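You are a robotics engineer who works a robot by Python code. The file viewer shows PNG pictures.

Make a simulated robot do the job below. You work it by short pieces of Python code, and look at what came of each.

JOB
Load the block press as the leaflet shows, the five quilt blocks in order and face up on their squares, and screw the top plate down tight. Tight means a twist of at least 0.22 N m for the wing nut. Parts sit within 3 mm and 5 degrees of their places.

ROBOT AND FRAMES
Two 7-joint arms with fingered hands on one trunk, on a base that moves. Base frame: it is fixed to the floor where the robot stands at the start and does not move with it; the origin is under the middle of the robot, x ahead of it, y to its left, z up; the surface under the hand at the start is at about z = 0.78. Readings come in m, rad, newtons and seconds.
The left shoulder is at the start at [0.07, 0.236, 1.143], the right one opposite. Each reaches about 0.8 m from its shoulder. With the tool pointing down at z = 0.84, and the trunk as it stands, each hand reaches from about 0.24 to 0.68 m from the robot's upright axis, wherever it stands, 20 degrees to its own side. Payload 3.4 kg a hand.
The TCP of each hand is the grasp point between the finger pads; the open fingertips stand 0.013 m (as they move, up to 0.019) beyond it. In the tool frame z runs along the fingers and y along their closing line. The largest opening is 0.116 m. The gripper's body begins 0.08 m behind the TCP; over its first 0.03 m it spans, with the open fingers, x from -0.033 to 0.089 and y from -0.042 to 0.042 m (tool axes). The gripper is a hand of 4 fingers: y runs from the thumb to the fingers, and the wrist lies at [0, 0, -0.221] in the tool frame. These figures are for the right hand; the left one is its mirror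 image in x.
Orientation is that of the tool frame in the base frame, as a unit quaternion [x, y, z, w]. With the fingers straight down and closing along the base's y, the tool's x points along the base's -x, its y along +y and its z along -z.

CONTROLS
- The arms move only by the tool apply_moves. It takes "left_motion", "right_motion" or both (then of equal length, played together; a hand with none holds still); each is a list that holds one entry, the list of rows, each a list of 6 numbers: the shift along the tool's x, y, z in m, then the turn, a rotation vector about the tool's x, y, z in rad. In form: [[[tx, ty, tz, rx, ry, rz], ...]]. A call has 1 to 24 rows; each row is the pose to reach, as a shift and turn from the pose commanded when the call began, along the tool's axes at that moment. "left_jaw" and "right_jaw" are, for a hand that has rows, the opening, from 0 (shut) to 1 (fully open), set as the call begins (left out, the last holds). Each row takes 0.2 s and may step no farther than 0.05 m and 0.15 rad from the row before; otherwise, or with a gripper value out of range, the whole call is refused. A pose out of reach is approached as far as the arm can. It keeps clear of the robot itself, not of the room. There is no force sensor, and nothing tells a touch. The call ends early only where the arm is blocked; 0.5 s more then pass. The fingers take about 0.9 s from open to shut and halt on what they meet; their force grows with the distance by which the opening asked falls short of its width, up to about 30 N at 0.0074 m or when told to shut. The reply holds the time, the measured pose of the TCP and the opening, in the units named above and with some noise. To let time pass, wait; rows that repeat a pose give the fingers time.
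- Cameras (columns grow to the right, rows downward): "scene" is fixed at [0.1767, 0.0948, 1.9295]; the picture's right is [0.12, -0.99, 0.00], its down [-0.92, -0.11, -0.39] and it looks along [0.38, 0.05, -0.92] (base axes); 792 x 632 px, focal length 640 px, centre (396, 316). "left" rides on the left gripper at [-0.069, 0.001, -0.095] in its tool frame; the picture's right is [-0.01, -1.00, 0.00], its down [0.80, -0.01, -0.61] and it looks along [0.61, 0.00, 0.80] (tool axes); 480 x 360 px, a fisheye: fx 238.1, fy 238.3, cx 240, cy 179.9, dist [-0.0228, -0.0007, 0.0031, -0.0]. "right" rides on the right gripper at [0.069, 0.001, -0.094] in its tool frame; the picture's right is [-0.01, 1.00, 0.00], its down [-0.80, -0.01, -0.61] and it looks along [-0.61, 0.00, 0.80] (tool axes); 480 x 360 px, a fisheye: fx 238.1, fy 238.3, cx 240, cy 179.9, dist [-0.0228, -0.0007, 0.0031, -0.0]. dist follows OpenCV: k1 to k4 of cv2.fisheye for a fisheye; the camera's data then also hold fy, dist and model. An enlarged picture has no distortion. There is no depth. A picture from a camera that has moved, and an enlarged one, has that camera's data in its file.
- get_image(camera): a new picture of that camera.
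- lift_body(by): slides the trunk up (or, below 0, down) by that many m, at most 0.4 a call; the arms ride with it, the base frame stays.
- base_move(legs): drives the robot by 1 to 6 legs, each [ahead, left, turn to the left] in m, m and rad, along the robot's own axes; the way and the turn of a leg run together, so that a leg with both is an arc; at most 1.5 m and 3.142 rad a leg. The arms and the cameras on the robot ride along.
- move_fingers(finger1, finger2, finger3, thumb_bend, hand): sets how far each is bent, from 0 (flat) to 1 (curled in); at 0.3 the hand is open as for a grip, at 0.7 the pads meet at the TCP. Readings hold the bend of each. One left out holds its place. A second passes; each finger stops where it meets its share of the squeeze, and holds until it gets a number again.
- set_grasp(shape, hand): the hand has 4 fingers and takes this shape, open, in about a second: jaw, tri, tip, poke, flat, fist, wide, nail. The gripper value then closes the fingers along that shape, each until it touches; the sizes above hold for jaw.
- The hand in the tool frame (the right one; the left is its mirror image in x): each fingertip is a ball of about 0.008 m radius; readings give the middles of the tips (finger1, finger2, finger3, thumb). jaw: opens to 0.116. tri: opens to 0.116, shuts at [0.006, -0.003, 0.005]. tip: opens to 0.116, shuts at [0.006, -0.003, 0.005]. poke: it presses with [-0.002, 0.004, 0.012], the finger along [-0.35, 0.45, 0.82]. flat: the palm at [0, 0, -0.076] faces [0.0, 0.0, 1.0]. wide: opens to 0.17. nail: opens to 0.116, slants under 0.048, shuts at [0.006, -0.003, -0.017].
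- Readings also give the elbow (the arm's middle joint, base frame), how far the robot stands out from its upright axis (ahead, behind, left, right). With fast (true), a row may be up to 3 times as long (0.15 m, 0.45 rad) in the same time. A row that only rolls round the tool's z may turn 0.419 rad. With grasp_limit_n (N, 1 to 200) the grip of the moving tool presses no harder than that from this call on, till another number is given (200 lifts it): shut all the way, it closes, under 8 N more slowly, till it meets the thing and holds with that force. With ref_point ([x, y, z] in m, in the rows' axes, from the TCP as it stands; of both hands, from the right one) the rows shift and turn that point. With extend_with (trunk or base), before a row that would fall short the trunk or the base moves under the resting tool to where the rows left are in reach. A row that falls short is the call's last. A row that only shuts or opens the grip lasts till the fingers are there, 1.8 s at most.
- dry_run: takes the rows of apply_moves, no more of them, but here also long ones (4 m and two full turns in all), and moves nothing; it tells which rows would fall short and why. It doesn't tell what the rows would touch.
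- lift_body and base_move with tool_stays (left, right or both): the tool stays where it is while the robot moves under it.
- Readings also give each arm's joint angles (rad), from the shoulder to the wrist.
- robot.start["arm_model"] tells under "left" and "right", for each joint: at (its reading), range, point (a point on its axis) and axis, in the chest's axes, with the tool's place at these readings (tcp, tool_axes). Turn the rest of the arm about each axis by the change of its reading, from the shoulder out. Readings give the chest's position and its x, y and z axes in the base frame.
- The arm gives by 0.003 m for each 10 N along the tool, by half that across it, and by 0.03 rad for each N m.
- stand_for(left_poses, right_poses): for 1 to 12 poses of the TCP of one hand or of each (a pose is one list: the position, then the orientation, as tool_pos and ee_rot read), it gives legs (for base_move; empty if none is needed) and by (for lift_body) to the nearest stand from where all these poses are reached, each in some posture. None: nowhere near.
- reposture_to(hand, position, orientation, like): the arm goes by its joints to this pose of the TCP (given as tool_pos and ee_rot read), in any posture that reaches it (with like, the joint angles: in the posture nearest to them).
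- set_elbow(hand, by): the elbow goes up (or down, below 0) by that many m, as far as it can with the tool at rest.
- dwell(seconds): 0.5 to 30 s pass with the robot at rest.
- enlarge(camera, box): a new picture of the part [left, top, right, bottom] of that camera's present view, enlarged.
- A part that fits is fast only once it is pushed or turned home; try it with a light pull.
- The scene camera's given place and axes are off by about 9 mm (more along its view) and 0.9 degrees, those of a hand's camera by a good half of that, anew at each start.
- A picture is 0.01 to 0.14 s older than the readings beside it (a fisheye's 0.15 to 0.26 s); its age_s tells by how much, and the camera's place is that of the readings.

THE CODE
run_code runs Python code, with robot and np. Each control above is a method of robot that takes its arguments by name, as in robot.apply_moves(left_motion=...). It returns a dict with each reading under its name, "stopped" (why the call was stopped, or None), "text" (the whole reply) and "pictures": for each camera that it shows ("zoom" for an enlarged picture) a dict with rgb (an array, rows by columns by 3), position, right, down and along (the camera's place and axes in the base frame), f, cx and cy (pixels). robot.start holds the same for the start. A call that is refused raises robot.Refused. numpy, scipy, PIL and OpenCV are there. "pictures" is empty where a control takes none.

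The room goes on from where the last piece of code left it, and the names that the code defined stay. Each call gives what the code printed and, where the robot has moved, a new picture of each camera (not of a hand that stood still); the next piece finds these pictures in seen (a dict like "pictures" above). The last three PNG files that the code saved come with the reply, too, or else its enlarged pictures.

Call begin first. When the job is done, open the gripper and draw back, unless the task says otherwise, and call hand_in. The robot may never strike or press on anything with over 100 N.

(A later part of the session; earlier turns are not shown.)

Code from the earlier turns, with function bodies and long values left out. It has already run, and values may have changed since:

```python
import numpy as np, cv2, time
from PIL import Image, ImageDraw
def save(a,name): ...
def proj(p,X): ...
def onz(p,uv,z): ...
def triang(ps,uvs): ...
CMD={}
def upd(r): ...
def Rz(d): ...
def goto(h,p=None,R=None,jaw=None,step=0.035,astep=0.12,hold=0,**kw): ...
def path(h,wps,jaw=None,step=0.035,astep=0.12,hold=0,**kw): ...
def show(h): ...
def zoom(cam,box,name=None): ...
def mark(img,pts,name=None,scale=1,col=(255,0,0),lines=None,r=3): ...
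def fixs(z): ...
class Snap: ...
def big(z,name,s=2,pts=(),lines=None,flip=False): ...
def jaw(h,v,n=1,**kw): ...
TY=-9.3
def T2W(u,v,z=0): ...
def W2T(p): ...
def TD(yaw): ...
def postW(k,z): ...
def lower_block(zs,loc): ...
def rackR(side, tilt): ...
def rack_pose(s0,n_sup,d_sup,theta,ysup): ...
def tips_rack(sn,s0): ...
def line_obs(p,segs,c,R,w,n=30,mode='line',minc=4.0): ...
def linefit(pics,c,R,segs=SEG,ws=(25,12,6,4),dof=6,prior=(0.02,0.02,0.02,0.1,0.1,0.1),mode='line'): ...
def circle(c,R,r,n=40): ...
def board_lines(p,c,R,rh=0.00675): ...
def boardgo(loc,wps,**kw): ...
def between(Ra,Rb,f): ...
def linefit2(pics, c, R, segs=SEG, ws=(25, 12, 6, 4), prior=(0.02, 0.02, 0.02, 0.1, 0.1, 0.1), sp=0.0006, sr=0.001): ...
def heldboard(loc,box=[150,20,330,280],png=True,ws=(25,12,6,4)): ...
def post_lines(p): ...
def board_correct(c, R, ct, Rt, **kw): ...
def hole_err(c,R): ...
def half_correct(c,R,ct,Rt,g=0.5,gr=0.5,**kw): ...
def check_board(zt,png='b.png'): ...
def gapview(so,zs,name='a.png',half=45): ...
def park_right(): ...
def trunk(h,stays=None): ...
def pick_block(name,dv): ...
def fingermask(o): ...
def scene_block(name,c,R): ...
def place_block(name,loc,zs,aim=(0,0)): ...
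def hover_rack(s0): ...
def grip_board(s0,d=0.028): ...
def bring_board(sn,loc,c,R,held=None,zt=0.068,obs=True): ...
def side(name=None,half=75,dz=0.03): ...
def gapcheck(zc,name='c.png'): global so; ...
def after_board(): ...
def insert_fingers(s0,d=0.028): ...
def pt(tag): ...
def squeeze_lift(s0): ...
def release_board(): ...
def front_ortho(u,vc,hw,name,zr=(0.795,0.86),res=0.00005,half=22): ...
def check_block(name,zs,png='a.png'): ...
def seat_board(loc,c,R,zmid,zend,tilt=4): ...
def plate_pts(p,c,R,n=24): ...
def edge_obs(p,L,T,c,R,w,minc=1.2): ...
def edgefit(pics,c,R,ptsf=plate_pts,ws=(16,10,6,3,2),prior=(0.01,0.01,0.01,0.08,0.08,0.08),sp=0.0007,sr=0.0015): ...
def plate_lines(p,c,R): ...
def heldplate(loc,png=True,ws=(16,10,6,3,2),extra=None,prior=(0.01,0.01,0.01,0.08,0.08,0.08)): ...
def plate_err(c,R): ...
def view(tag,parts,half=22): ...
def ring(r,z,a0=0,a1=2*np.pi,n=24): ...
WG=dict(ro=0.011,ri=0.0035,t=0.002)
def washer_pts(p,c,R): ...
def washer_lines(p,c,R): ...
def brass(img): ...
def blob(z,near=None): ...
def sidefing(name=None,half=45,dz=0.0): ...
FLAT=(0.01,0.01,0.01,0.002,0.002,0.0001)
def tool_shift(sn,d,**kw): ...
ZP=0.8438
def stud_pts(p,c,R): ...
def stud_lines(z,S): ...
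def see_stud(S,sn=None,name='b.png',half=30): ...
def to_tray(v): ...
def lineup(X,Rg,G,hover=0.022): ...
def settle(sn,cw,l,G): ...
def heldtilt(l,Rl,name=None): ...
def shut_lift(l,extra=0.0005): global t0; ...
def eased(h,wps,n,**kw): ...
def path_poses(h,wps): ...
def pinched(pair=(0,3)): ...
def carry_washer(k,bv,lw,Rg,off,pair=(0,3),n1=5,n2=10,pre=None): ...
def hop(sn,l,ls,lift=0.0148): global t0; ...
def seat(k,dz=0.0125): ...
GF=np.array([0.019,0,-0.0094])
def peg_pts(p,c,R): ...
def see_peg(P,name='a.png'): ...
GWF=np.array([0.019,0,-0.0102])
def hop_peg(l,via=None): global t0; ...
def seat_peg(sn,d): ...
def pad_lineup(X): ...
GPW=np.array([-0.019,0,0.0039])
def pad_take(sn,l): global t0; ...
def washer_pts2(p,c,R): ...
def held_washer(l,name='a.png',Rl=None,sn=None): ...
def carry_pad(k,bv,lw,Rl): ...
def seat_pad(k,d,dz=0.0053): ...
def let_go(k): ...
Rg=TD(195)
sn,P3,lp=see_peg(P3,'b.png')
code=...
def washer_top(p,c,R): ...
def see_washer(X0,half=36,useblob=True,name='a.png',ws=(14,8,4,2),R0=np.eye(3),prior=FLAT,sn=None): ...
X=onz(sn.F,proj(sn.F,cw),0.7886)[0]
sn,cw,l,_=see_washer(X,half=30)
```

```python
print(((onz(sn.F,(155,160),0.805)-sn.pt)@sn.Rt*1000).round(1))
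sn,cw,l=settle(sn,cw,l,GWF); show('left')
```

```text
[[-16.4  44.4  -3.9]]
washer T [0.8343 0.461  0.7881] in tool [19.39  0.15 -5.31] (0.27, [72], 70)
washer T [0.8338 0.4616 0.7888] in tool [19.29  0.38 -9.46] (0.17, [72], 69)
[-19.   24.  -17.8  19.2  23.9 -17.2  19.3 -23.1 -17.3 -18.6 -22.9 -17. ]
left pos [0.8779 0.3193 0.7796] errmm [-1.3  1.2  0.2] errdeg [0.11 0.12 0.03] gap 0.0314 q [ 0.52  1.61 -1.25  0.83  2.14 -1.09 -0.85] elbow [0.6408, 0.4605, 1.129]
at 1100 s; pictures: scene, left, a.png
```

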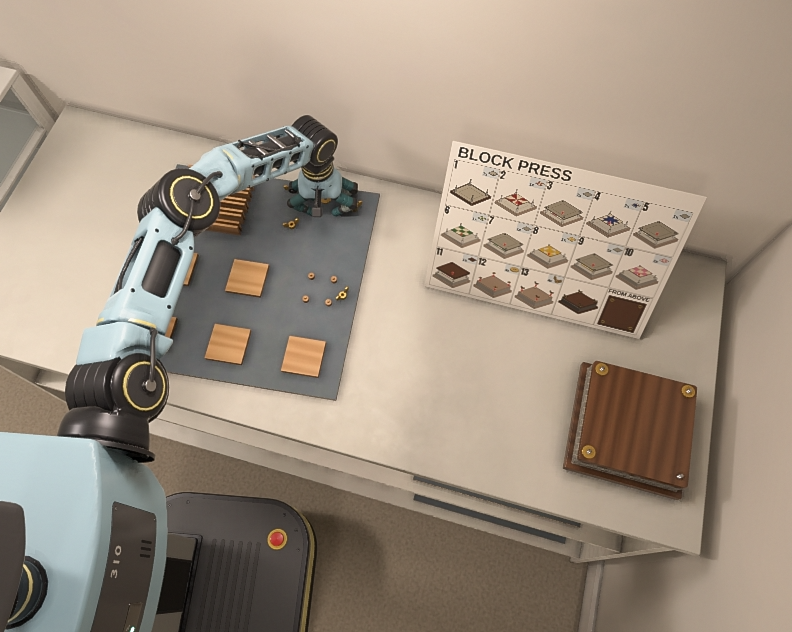

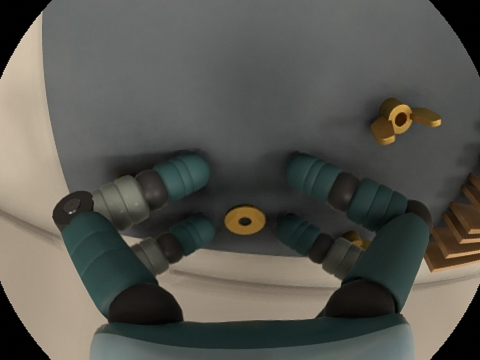

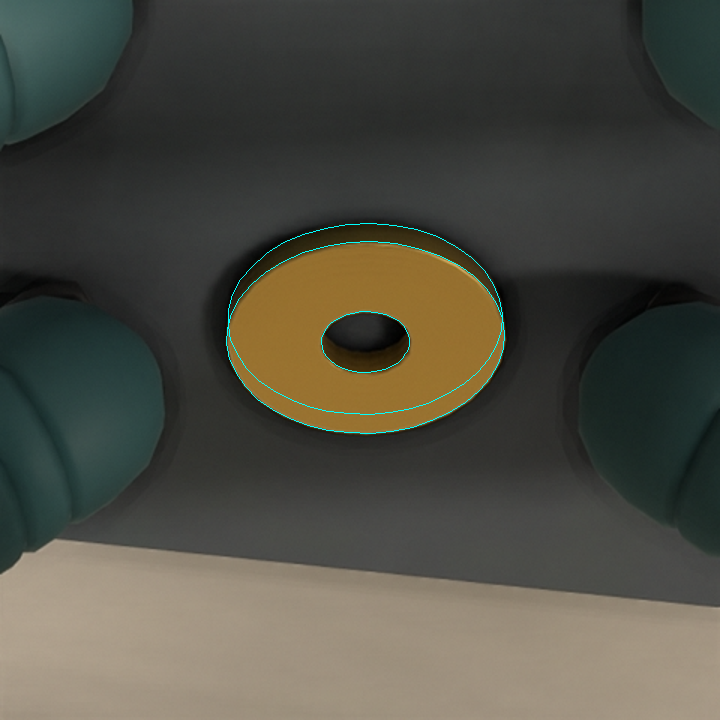

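```python
sn,c,lw=hop_peg(l)
```

```text
shut [0.75, 0.72, 0.72, 0.56] [  6.8 -17.8  14.3 -18.  -13.4 -18.3  -4.6 -18.9]
held T [0.6033 0.4242 0.8049] in tool [19.08  0.15 -9.63] n [-0.006 -0.007 -1.   ] (0.29, [52], 46) [  6.8 -17.8  13.1 -17.5 -13.4 -18.3  -4.6 -18.9]
t 5.2000000000000455 pinch 26.500000000000004
at 1106 s; pictures: scene, left, a.png
```

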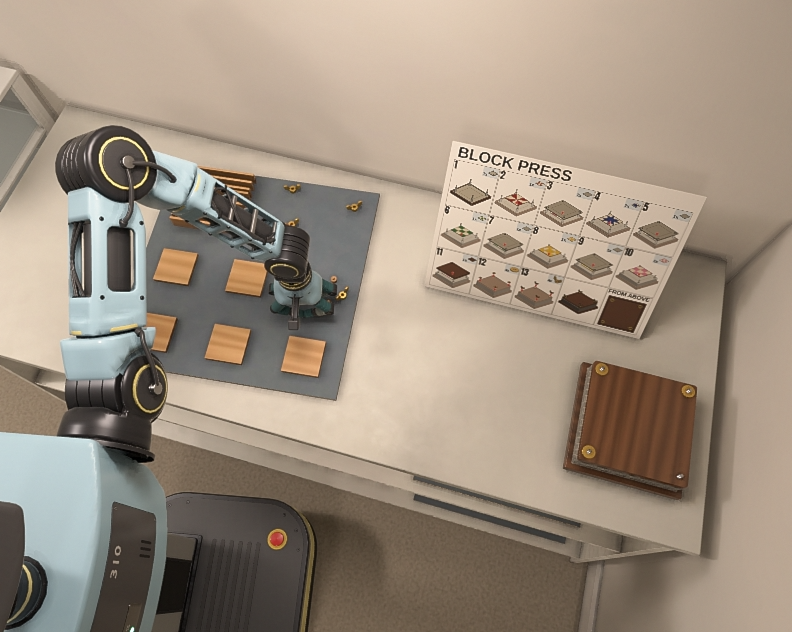

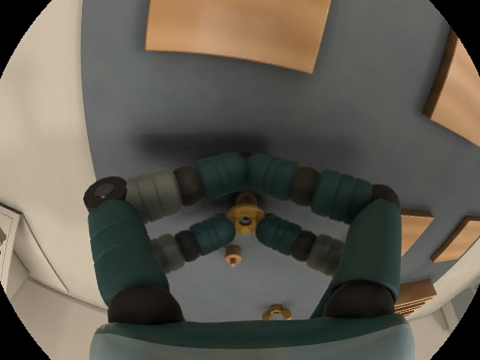

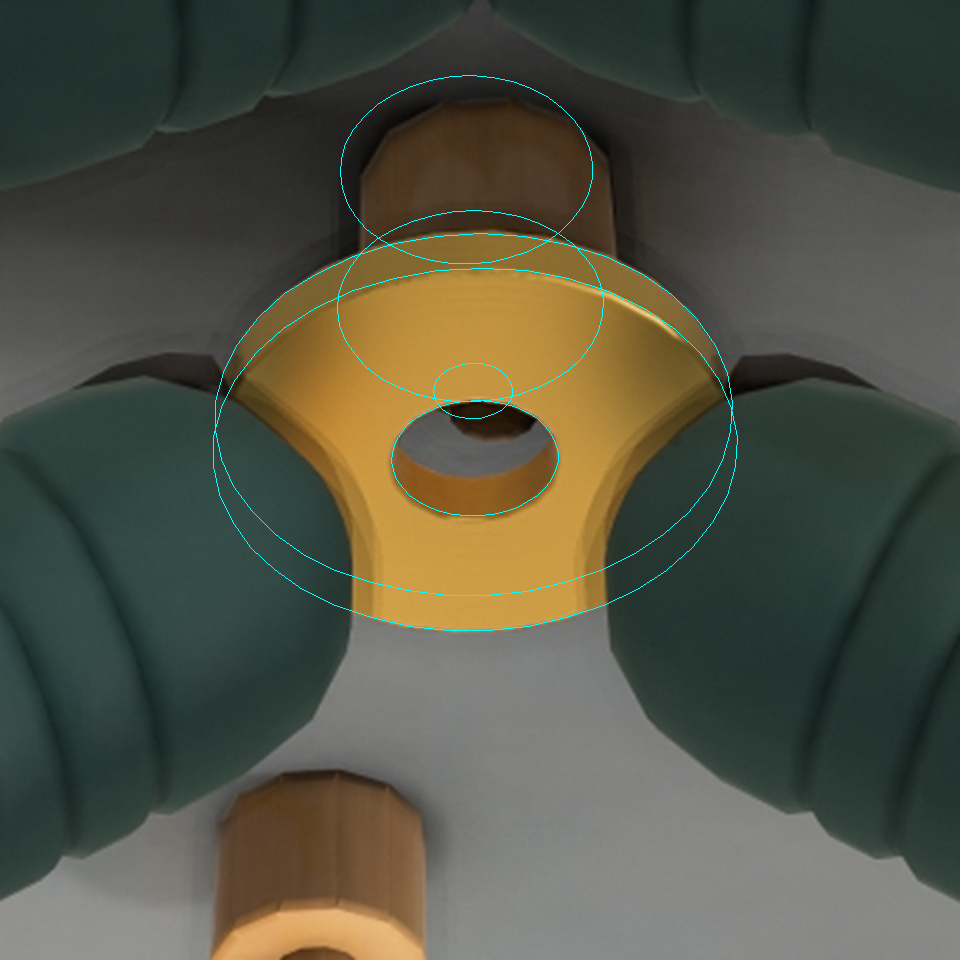

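```python
seat_peg(sn,[0.0010,-0.0007]); a=np.array(Image.open('a.png'));save(a,'b.png')
```

```text
at 1111 s; pictures: scene, left, a.png, b.png
```

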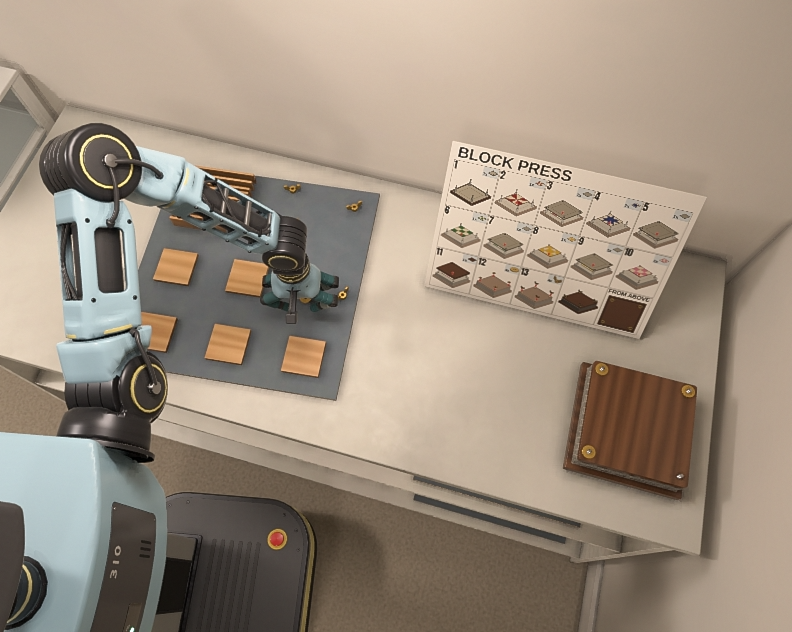

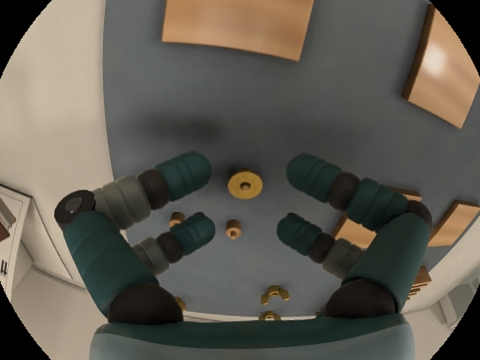

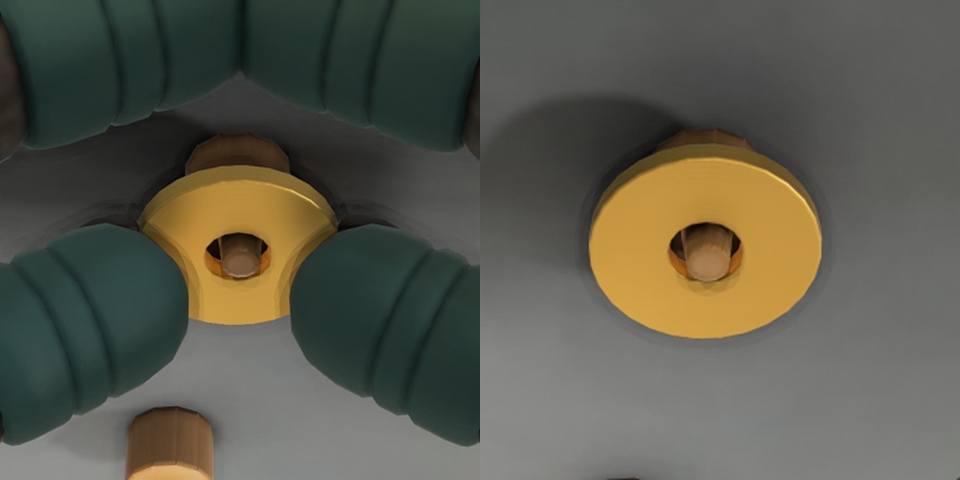

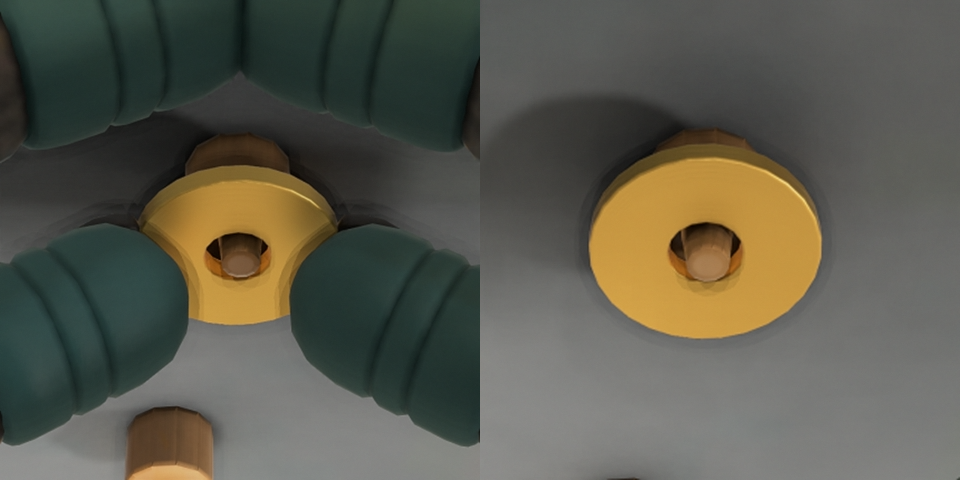

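```python
sn,cw,l=pad_lineup(np.r_[P3[:2],0.798])
if np.abs(l-GPW).max()<0.001:
    sn,c,lw,Rl=pad_take(sn,l)
```

```text
left pos [0.6701 0.3413 0.8235] errmm [-1.7  0.7 -0.4] errdeg [ 0.16 -0.03  0.08] gap 0.0358 q [ 0.18  2.28 -1.18  2.08  2.1  -0.55  0.89] elbow [0.5869, 0.4936, 1.2983]
washer T [0.6042 0.4264 0.798 ] in tool [-18.41   1.16  25.59] (0.33, [61], 53)
washer T [0.6048 0.4259 0.7971] in tool [-19.22  -0.51   9.36] (0.27, [59], 52)
washer T [0.6053 0.4264 0.7977] in tool [-18.89   0.37   3.88] (0.29, [70], 55)
[-19.8  26.    5.4  18.5  26.5   4.5  18.8 -25.8   4.3 -19.1 -25.6   3.5]
shut [0.65, 0.71, 0.71, 0.63] [ 14.7   3.7   6.4   3.9  -5.8   3.8 -16.7   3.7]
held T [0.6047 0.4272 0.8006] in tool [-18.72  -0.8    4.53] n [-0.014  0.041 -0.999] (0.37, [47], 35) [ 14.7   3.7   6.4   3.9  -5.8   3.8 -16.7   3.7]
held T [0.6044 0.4265 0.8018] in tool [-19.46  -0.97   3.3 ] n [-0.007  0.006 -1.   ] (0.27, [62], 46) [ 14.7   3.7   6.4   3.9  -5.8   3.8 -16.7   3.7]
at 1131 s; pictures: scene, left, a.png
```

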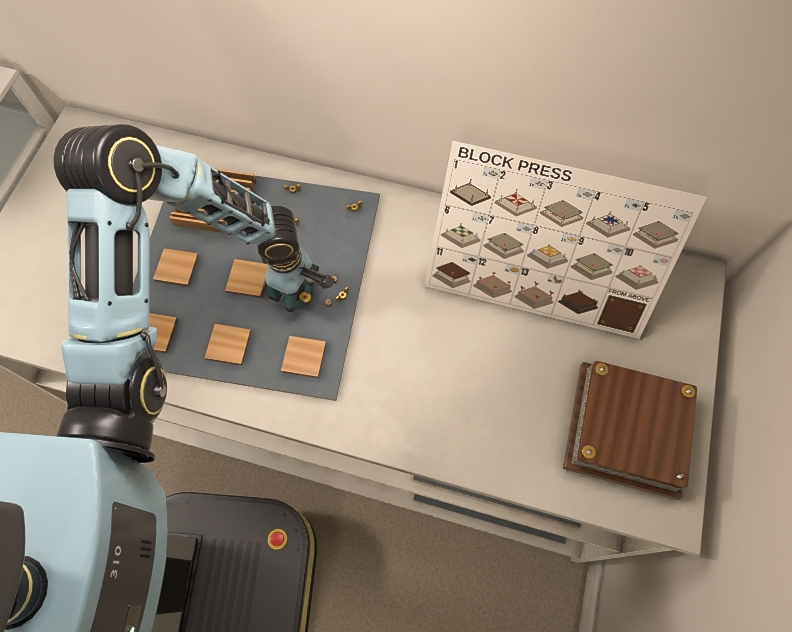

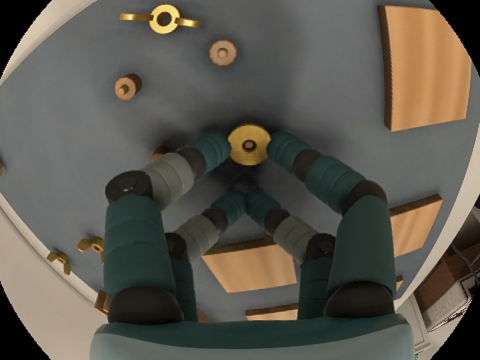

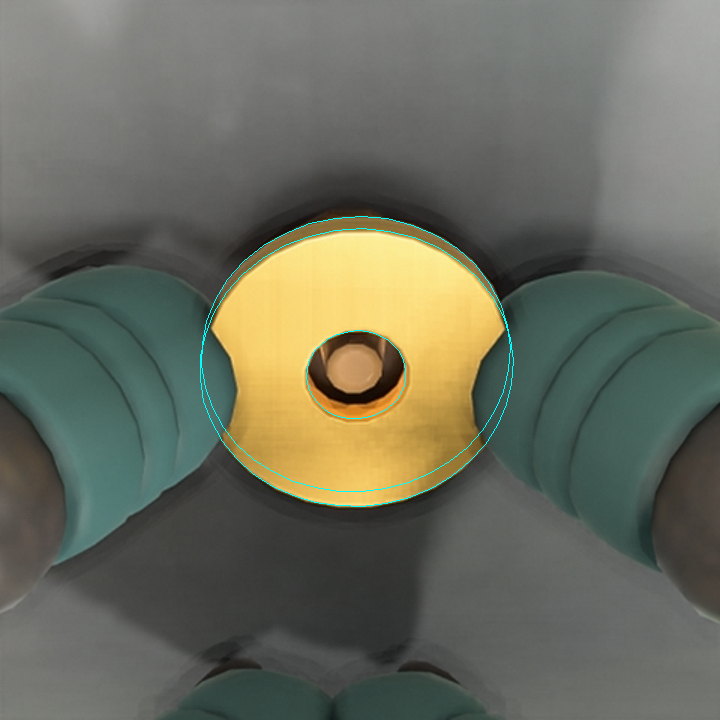

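```python
sn,c,lw,Rl=carry_pad('NR',0.18,lw,Rl)
```

```text
base T [  0.0405   0.1793 -78.6943] out [0.401, 0.263, 0.555, 0.523]
pinch 31.4 17.600000000000136
left pos [ 0.4132 -0.3527  0.8915] errmm [ 1.2  2.7 -1.3] errdeg [-0.11  0.01 -0.11] gap 0.0138 q [-1.01  2.43  0.6   1.44  2.12 -1.11  0.19] elbow [0.48, -0.0816, 1.2356]
held T [ 0.4455 -0.2798  0.888 ] in tool [-19.23  -1.94   3.48] n [-0.026 -0.047 -0.999] (0.22, [51], 44) [ 15.    3.5   6.4   3.9  -5.8   3.8 -18.4   4.9]
stud d [ 0.46  0.63 -0.  ] in tool [-19.78   0.8   35.94] (0.61, [38], 36)
held T [ 0.4448 -0.2845  0.8603] in tool [-19.23  -1.34   3.23] n [-0.013 -0.027 -1.   ] (0.2, [55], 46) [ 14.4   3.    6.4   3.9  -5.8   3.8 -16.4   4. ]
stud pred in tool [-18.97  -3.32   7.99] t 25.100000000000136
at 1146 s; pictures: scene, right, left, b.png, a.png
```

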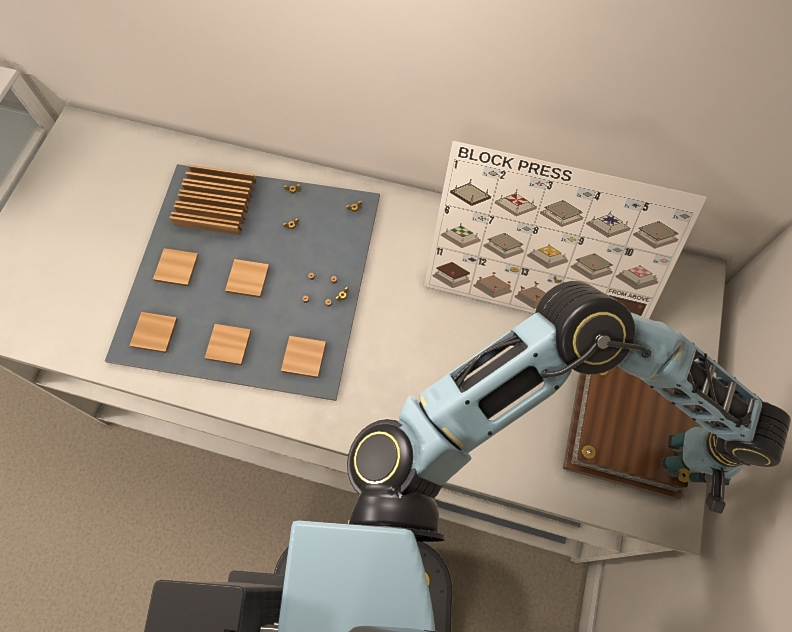

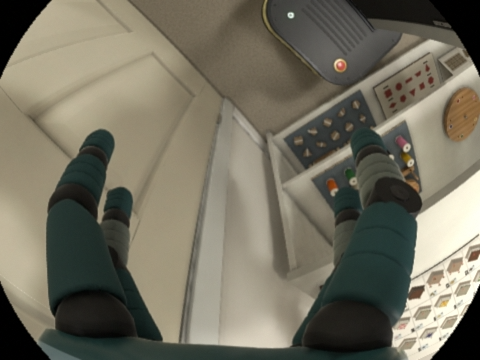

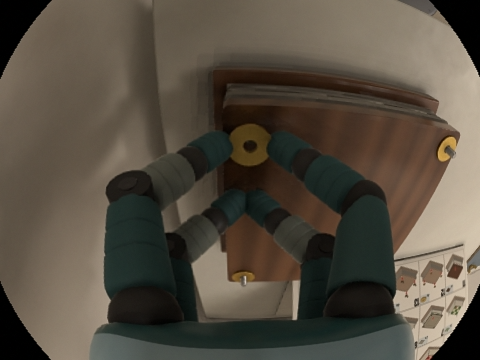

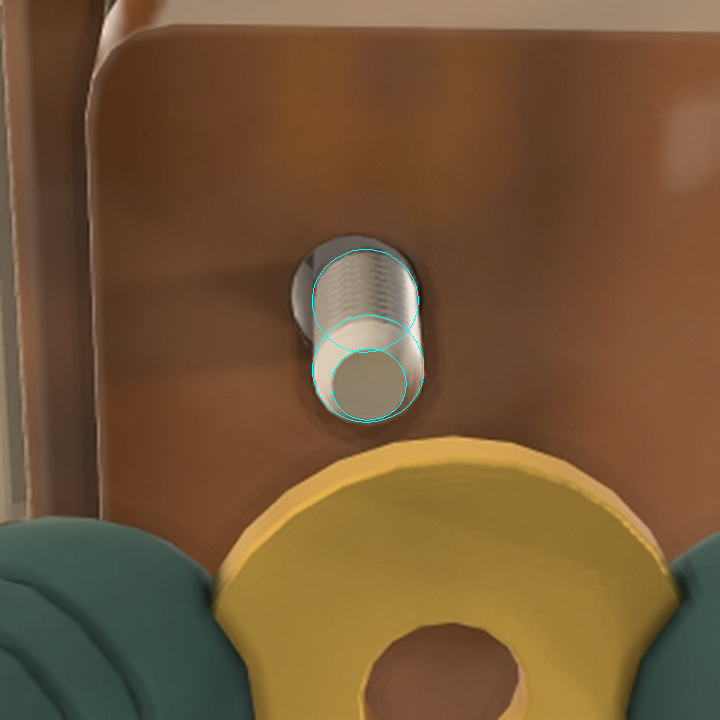

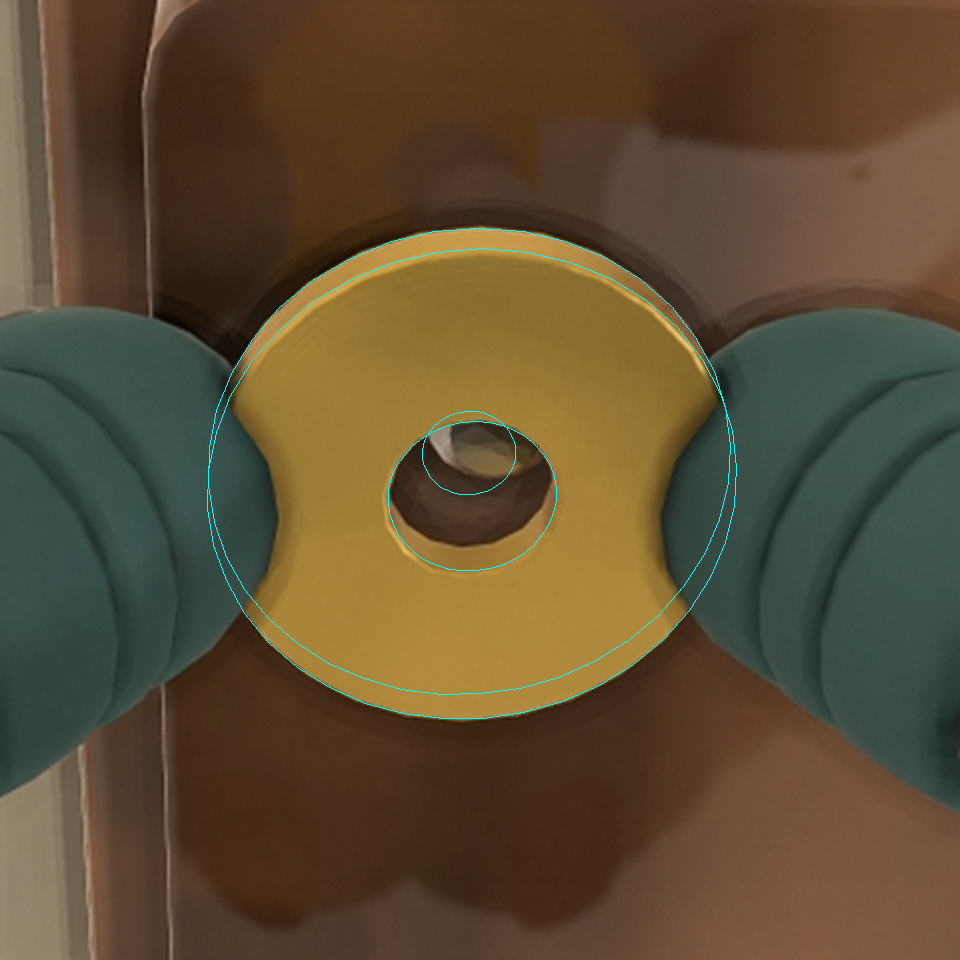

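```python
tool_shift(sn,[-0.0004,-0.0009,0.001])
sn,c,lw,Rl=held_washer(lw,None,Rl); z=sn.at(c,40); St=c+sn.Rt@[0,0,0.0038]
big(z,'a.png',2,lines=stud_lines(z,St)[:1]+washer_lines(z,c,sn.Rt@Rl))
```

```text
held T [ 0.4448 -0.2829  0.8581] in tool [-19.04  -1.35   3.64] n [-0.026 -0.028 -0.999] (0.18, [52], 47) [ 14.4   3.    6.4   3.9  -5.8   3.8 -16.4   4. ]
at 1147 s; pictures: scene, a.png
```

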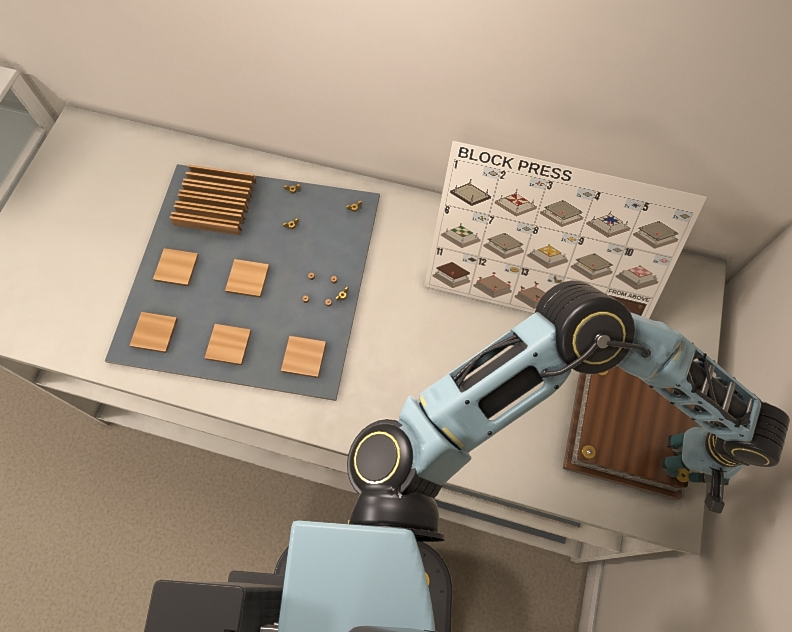

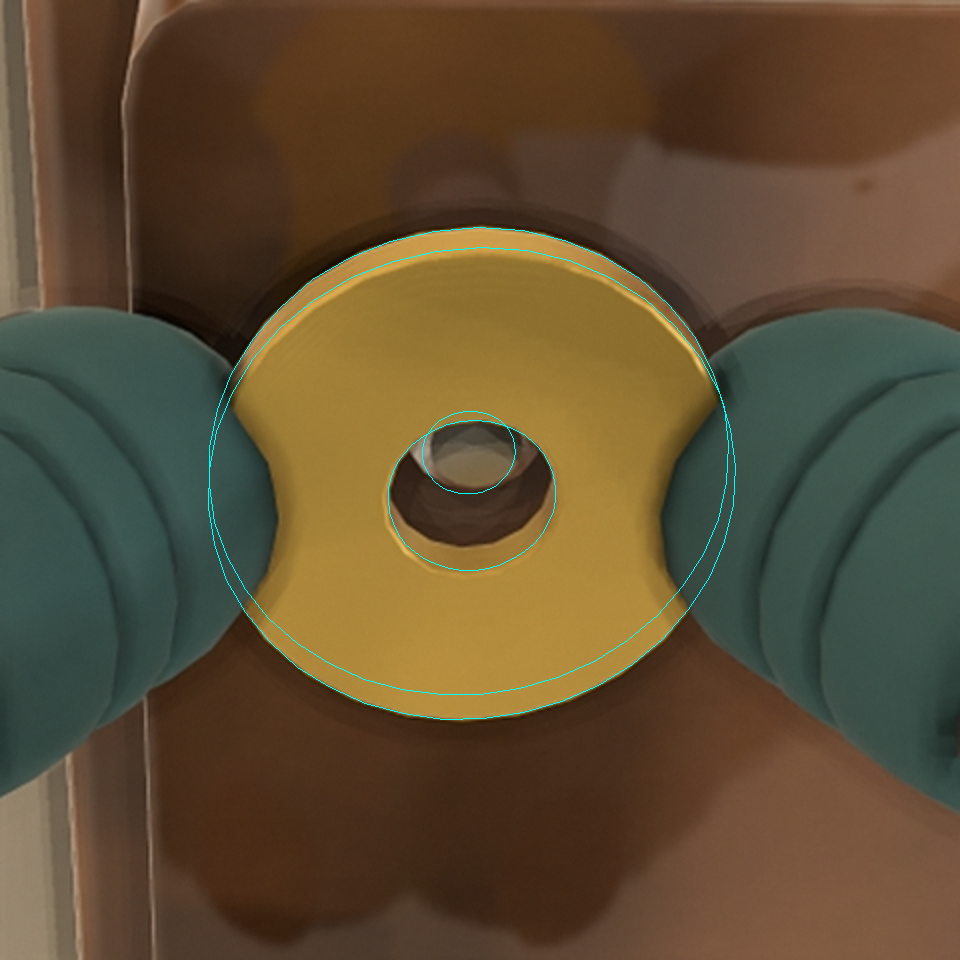

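```python
seat_pad('NR',[-0.0002,-0.0002],0.005)
```

```text
at 1149 s; pictures: scene, left, a.png
```

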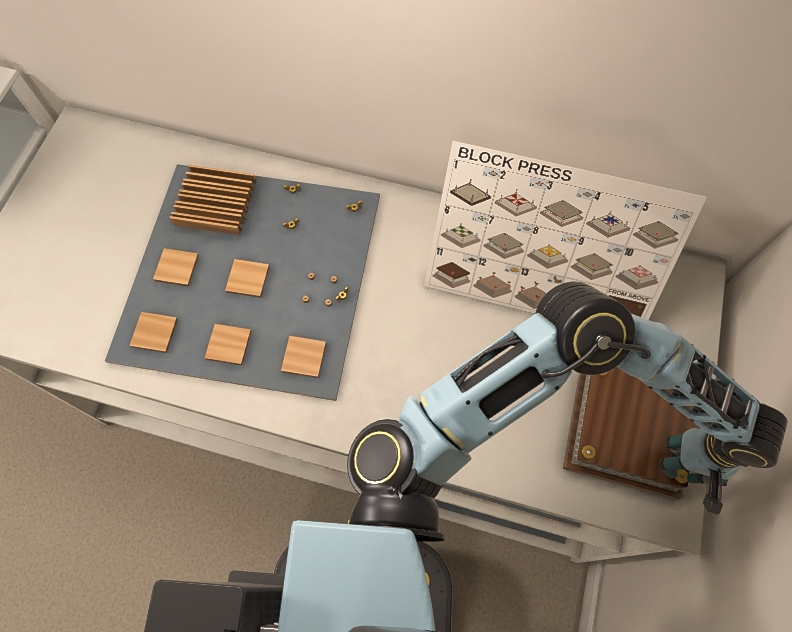

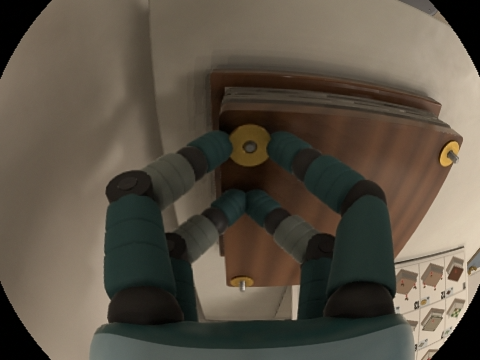

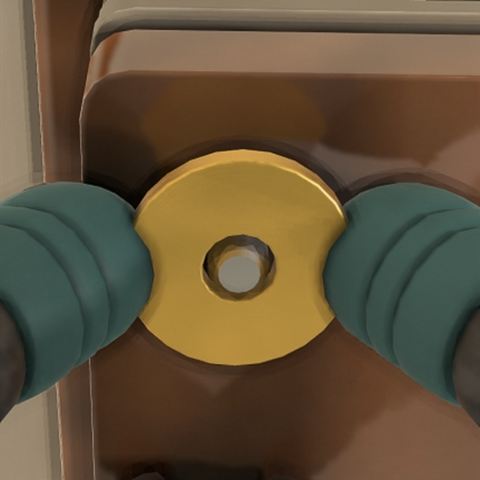

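```python
goto('left',CMD['left'][0]+[0,0,-0.0008]); let_go('NR')
sn=Snap('left'); z=sn.zoom([60,0,260,200]); 
L=[proj(z,np.array([T2W(u,v,0.78) for u in np.linspace(0.34,0.6,10)])) for v in(-0.36,-0.37,-0.38,-0.39,-0.40)]
big(z,'b.png',2,lines=L)
z=fixs(zoom('scene',[640,220,792,600])); L=[proj(z,np.array([T2W(u,v,0.78) for u in np.linspace(0.34,0.92,10)])) for v in(-0.36,-0.385,-0.41)]; big(z,'c.png',1.3,lines=L)
```

```text
at 1153 s; pictures: scene, left, a.png, b.png, c.png
```

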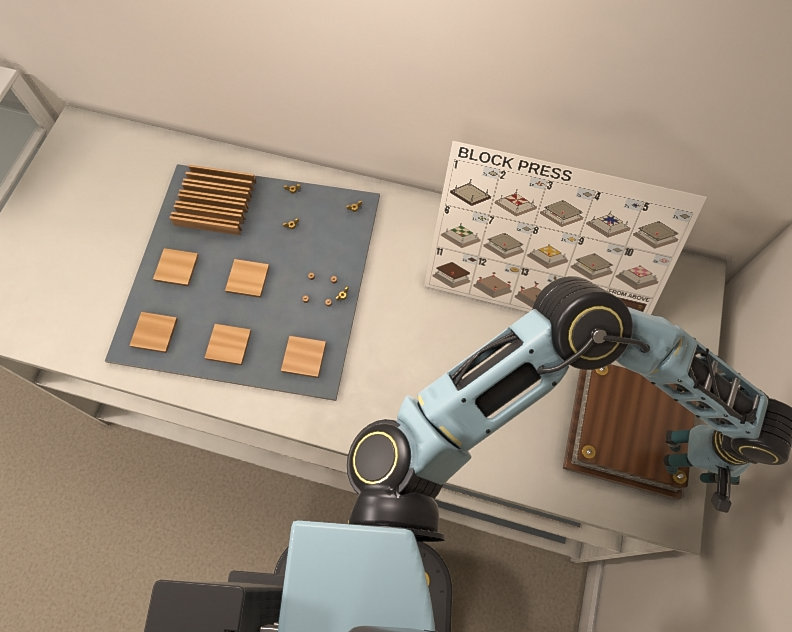

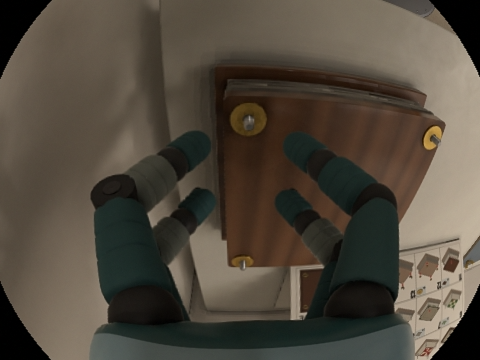

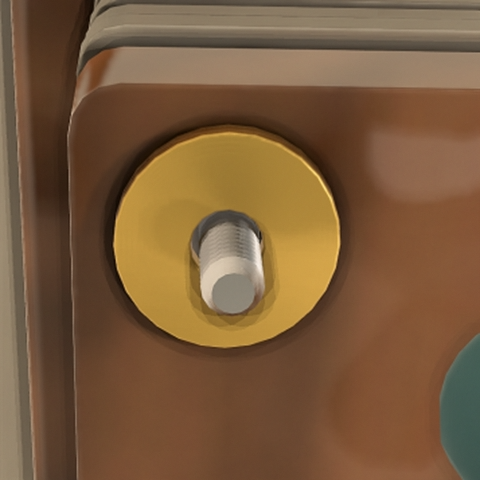

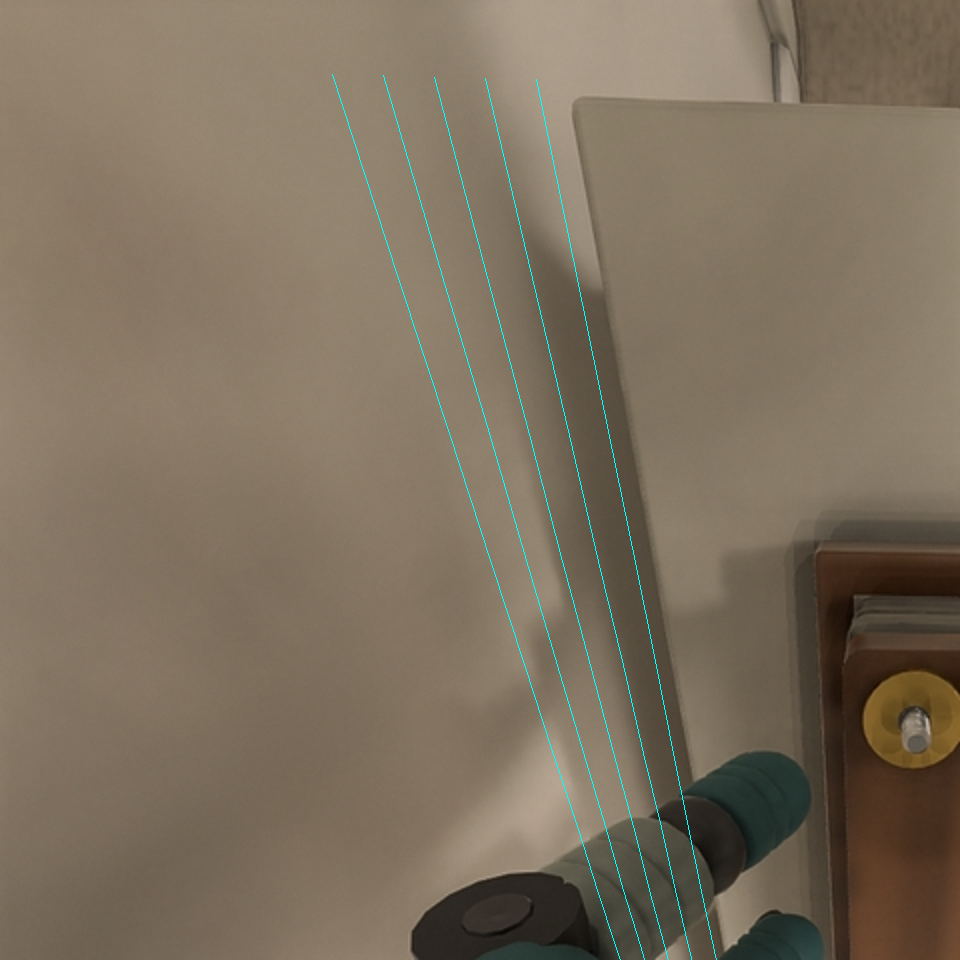

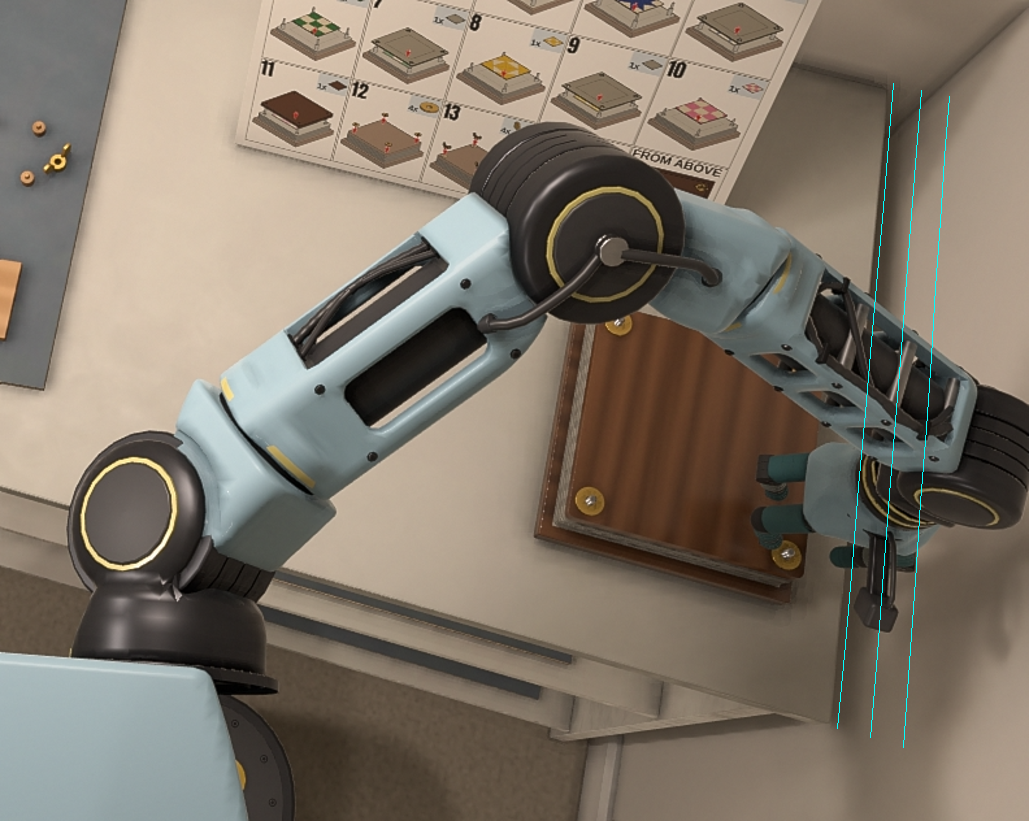

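```python
to_tray(0.60); N2=T2W(0.753,0.507,0.796); V=[]
goto('left',T2W(0.70,0.49,0.84),TD(205),jaw=0.6); a=view('a',[N2],30); show('left')
goto('left',T2W(0.80,0.53,0.85),TD(205)); b=view('b',[N2],34)
goto('left',T2W(0.755,0.49,0.84),TD(115),astep=0.15); c_=view('c',[N2],32); show('left')
save(np.hstack([z[0]['rgb'] for z in (a,b,c_)]),'a.png')
```

```text
base T [  0.0411   0.6004 -80.1958] out [0.4, 0.263, 0.555, 0.522]
left pos [0.7719 0.3711 0.8394] errmm [ 1.9  0.7 -0.6] errdeg [-0.02  0.11  0.04] gap 0.0689 q [ 0.48  2.1  -1.27  1.68  2.1  -0.87 -0.27] elbow [0.6241, 0.5659, 1.2484]
left pos [0.8245 0.3619 0.8395] errmm [ 0.2  0.4 -0.5] errdeg [0.16 0.02 0.31] gap 0.0689 q [ 0.69  1.94 -1.34  1.38  2.02 -1.06 -1.94] elbow [0.6397, 0.5606, 1.1993]
at 1167 s; pictures: scene, right, left, a.png
```

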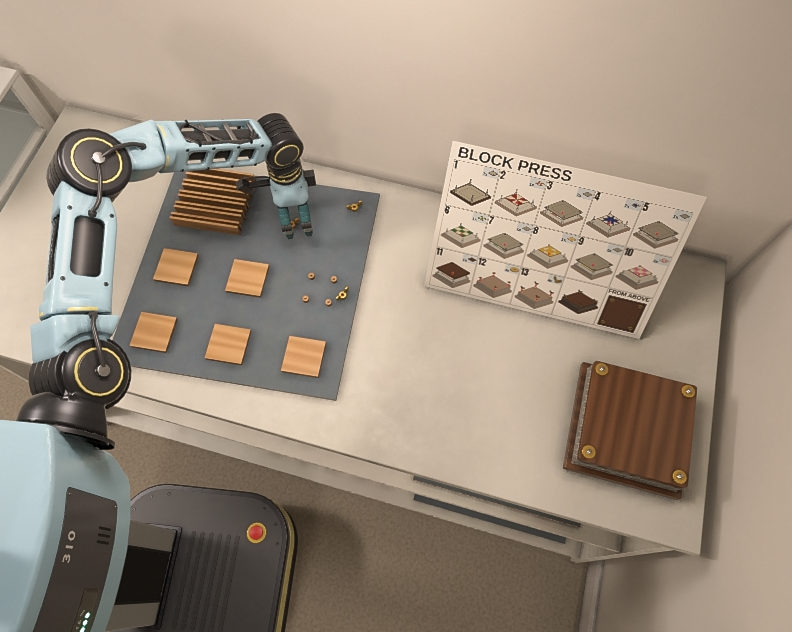

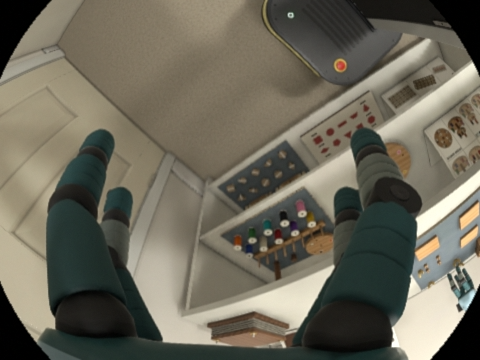

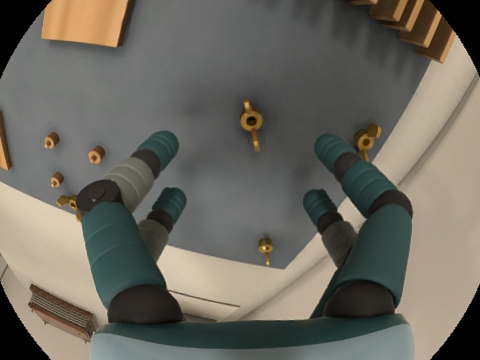

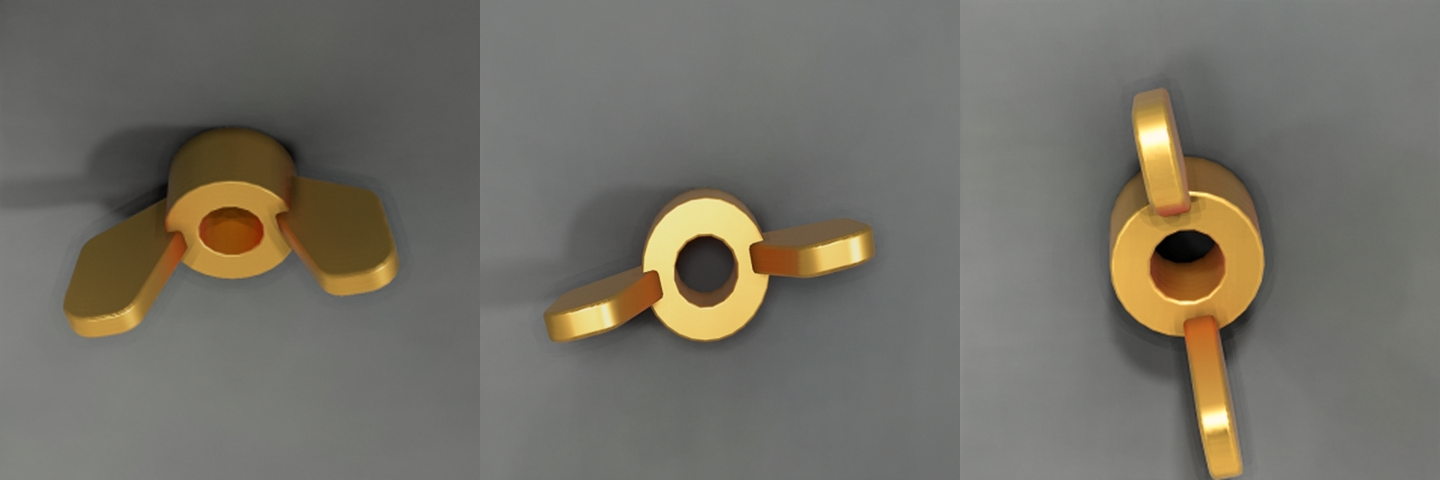

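```python
zs=[a[0],b[0],c_[0]]
X,e=triang(zs,[(232,230),(706-480,270),(1187-960,265)]); print(W2T(X),np.array(e)*1000)
NG=dict(ro=0.007,ri=0.0033,h=0.009,t=0.003)
def hub_pts(p,c,R):
    cam=(p['position']-c)@R; a=np.arctan2(cam[1],cam[0]); h=np.pi/2
    L=[ring(NG['ro'],0,0.35,np.pi-0.35,14),ring(NG['ro'],0,np.pi+0.35,2*np.pi-0.35,14),ring(NG['ri'],0,0,2*np.pi,20),ring(NG['ro'],-NG['h'],a-1.2,a+1.2,12)]
    return np.vstack([l[0] for l in L]),np.vstack([l[1] for l in L])
w=onz(zs[2],[(1152-960,120),(1217-960,420)],X[2]+0.009); ang=np.degrees(np.arctan2(*(w[1]-w[0])[1::-1])); print('wing dir T',ang-TY,np.linalg.norm(w[1]-w[0]))
Rn=Rz(ang)
for ro,ri,h in((0.007,0.0033,0.009),(0.0068,0.0033,0.009),(0.007,0.0035,0.008),(0.0068,0.0033,0.008),(0.0066,0.0032,0.008),(0.0066,0.0032,0.009),(0.0068,0.0033,0.0085)):
    NG.update(ro=ro,ri=ri,h=h)
    (cn,_),hp,info=edgefit([(z,k) for k,z in enumerate(zs)],X,Rn,hub_pts,ws=(10,6,3,2),prior=FLAT); print(ro,ri,h,W2T(cn),info[:3])
z=zs[0]; cc=hp[0][0]; sgn=np.sign((z['position']-cc)@Rn[:,1])
xx=(np.arange(1100)-550+.5)*0.00004; zz=0.014-(np.arange(650)+.5)*0.00004
Xg,Zg=np.meshgrid(xx,zz); P=np.stack([Xg,np.full_like(Xg,sgn*0.0015),Zg],-1).reshape(-1,3)@Rn.T+cc
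uv=proj(z,P).reshape(650,1100,2); o=cv2.remap(z['rgb'],(uv[...,0]-.5).astype(np.float32),(uv[...,1]-.5).astype(np.float32),cv2.INTER_CUBIC)
o=np.clip((o/255.)**0.7*255,0,255).astype(np.uint8)
for k in range(-10,14,5): o[int((0.014-k/1000)/0.00004),::5]=(255,0,0)
for k in range(-20,21,5): o[::5,550+int(k/0.04)]=(255,0,0)
save(o,'a.png')
save(np.hstack([mark(z['rgb'],[],lines=[proj(z,circle(h[0]-[0,0,d],np.eye(3),r)) for d,r in((0,NG['ro']),(0,NG['ri']),(NG['h'],NG['ro']))]) for z,h in zip(zs,hp)]),'b.png')
```

```text
[0.7533 0.5059 0.7956] [0.2323 0.5849 0.478 ]
wing dir T -50.844991557029175 0.027855532354406902
0.007 0.0033 0.009 [0.7538 0.5059 0.7948] (0.56, [58, 41, 50], 112)
0.0068 0.0033 0.009 [0.7528 0.5059 0.7971] (0.41, [59, 51, 58], 136)
0.007 0.0035 0.008 [0.754  0.5059 0.794 ] (0.42, [55, 59, 55], 146)
0.0068 0.0033 0.008 [0.7527 0.5059 0.7975] (0.35, [55, 52, 57], 136)
0.0066 0.0032 0.008 [0.7528 0.5059 0.797 ] (1.04, [46, 47, 40], 66)
0.0066 0.0032 0.009 [0.7525 0.5057 0.7977] (0.66, [51, 47, 39], 82)
0.0068 0.0033 0.0085 [0.7527 0.5059 0.7974] (0.36, [60, 53, 60], 148)
at 1167 s; pictures: a.png, b.png
```

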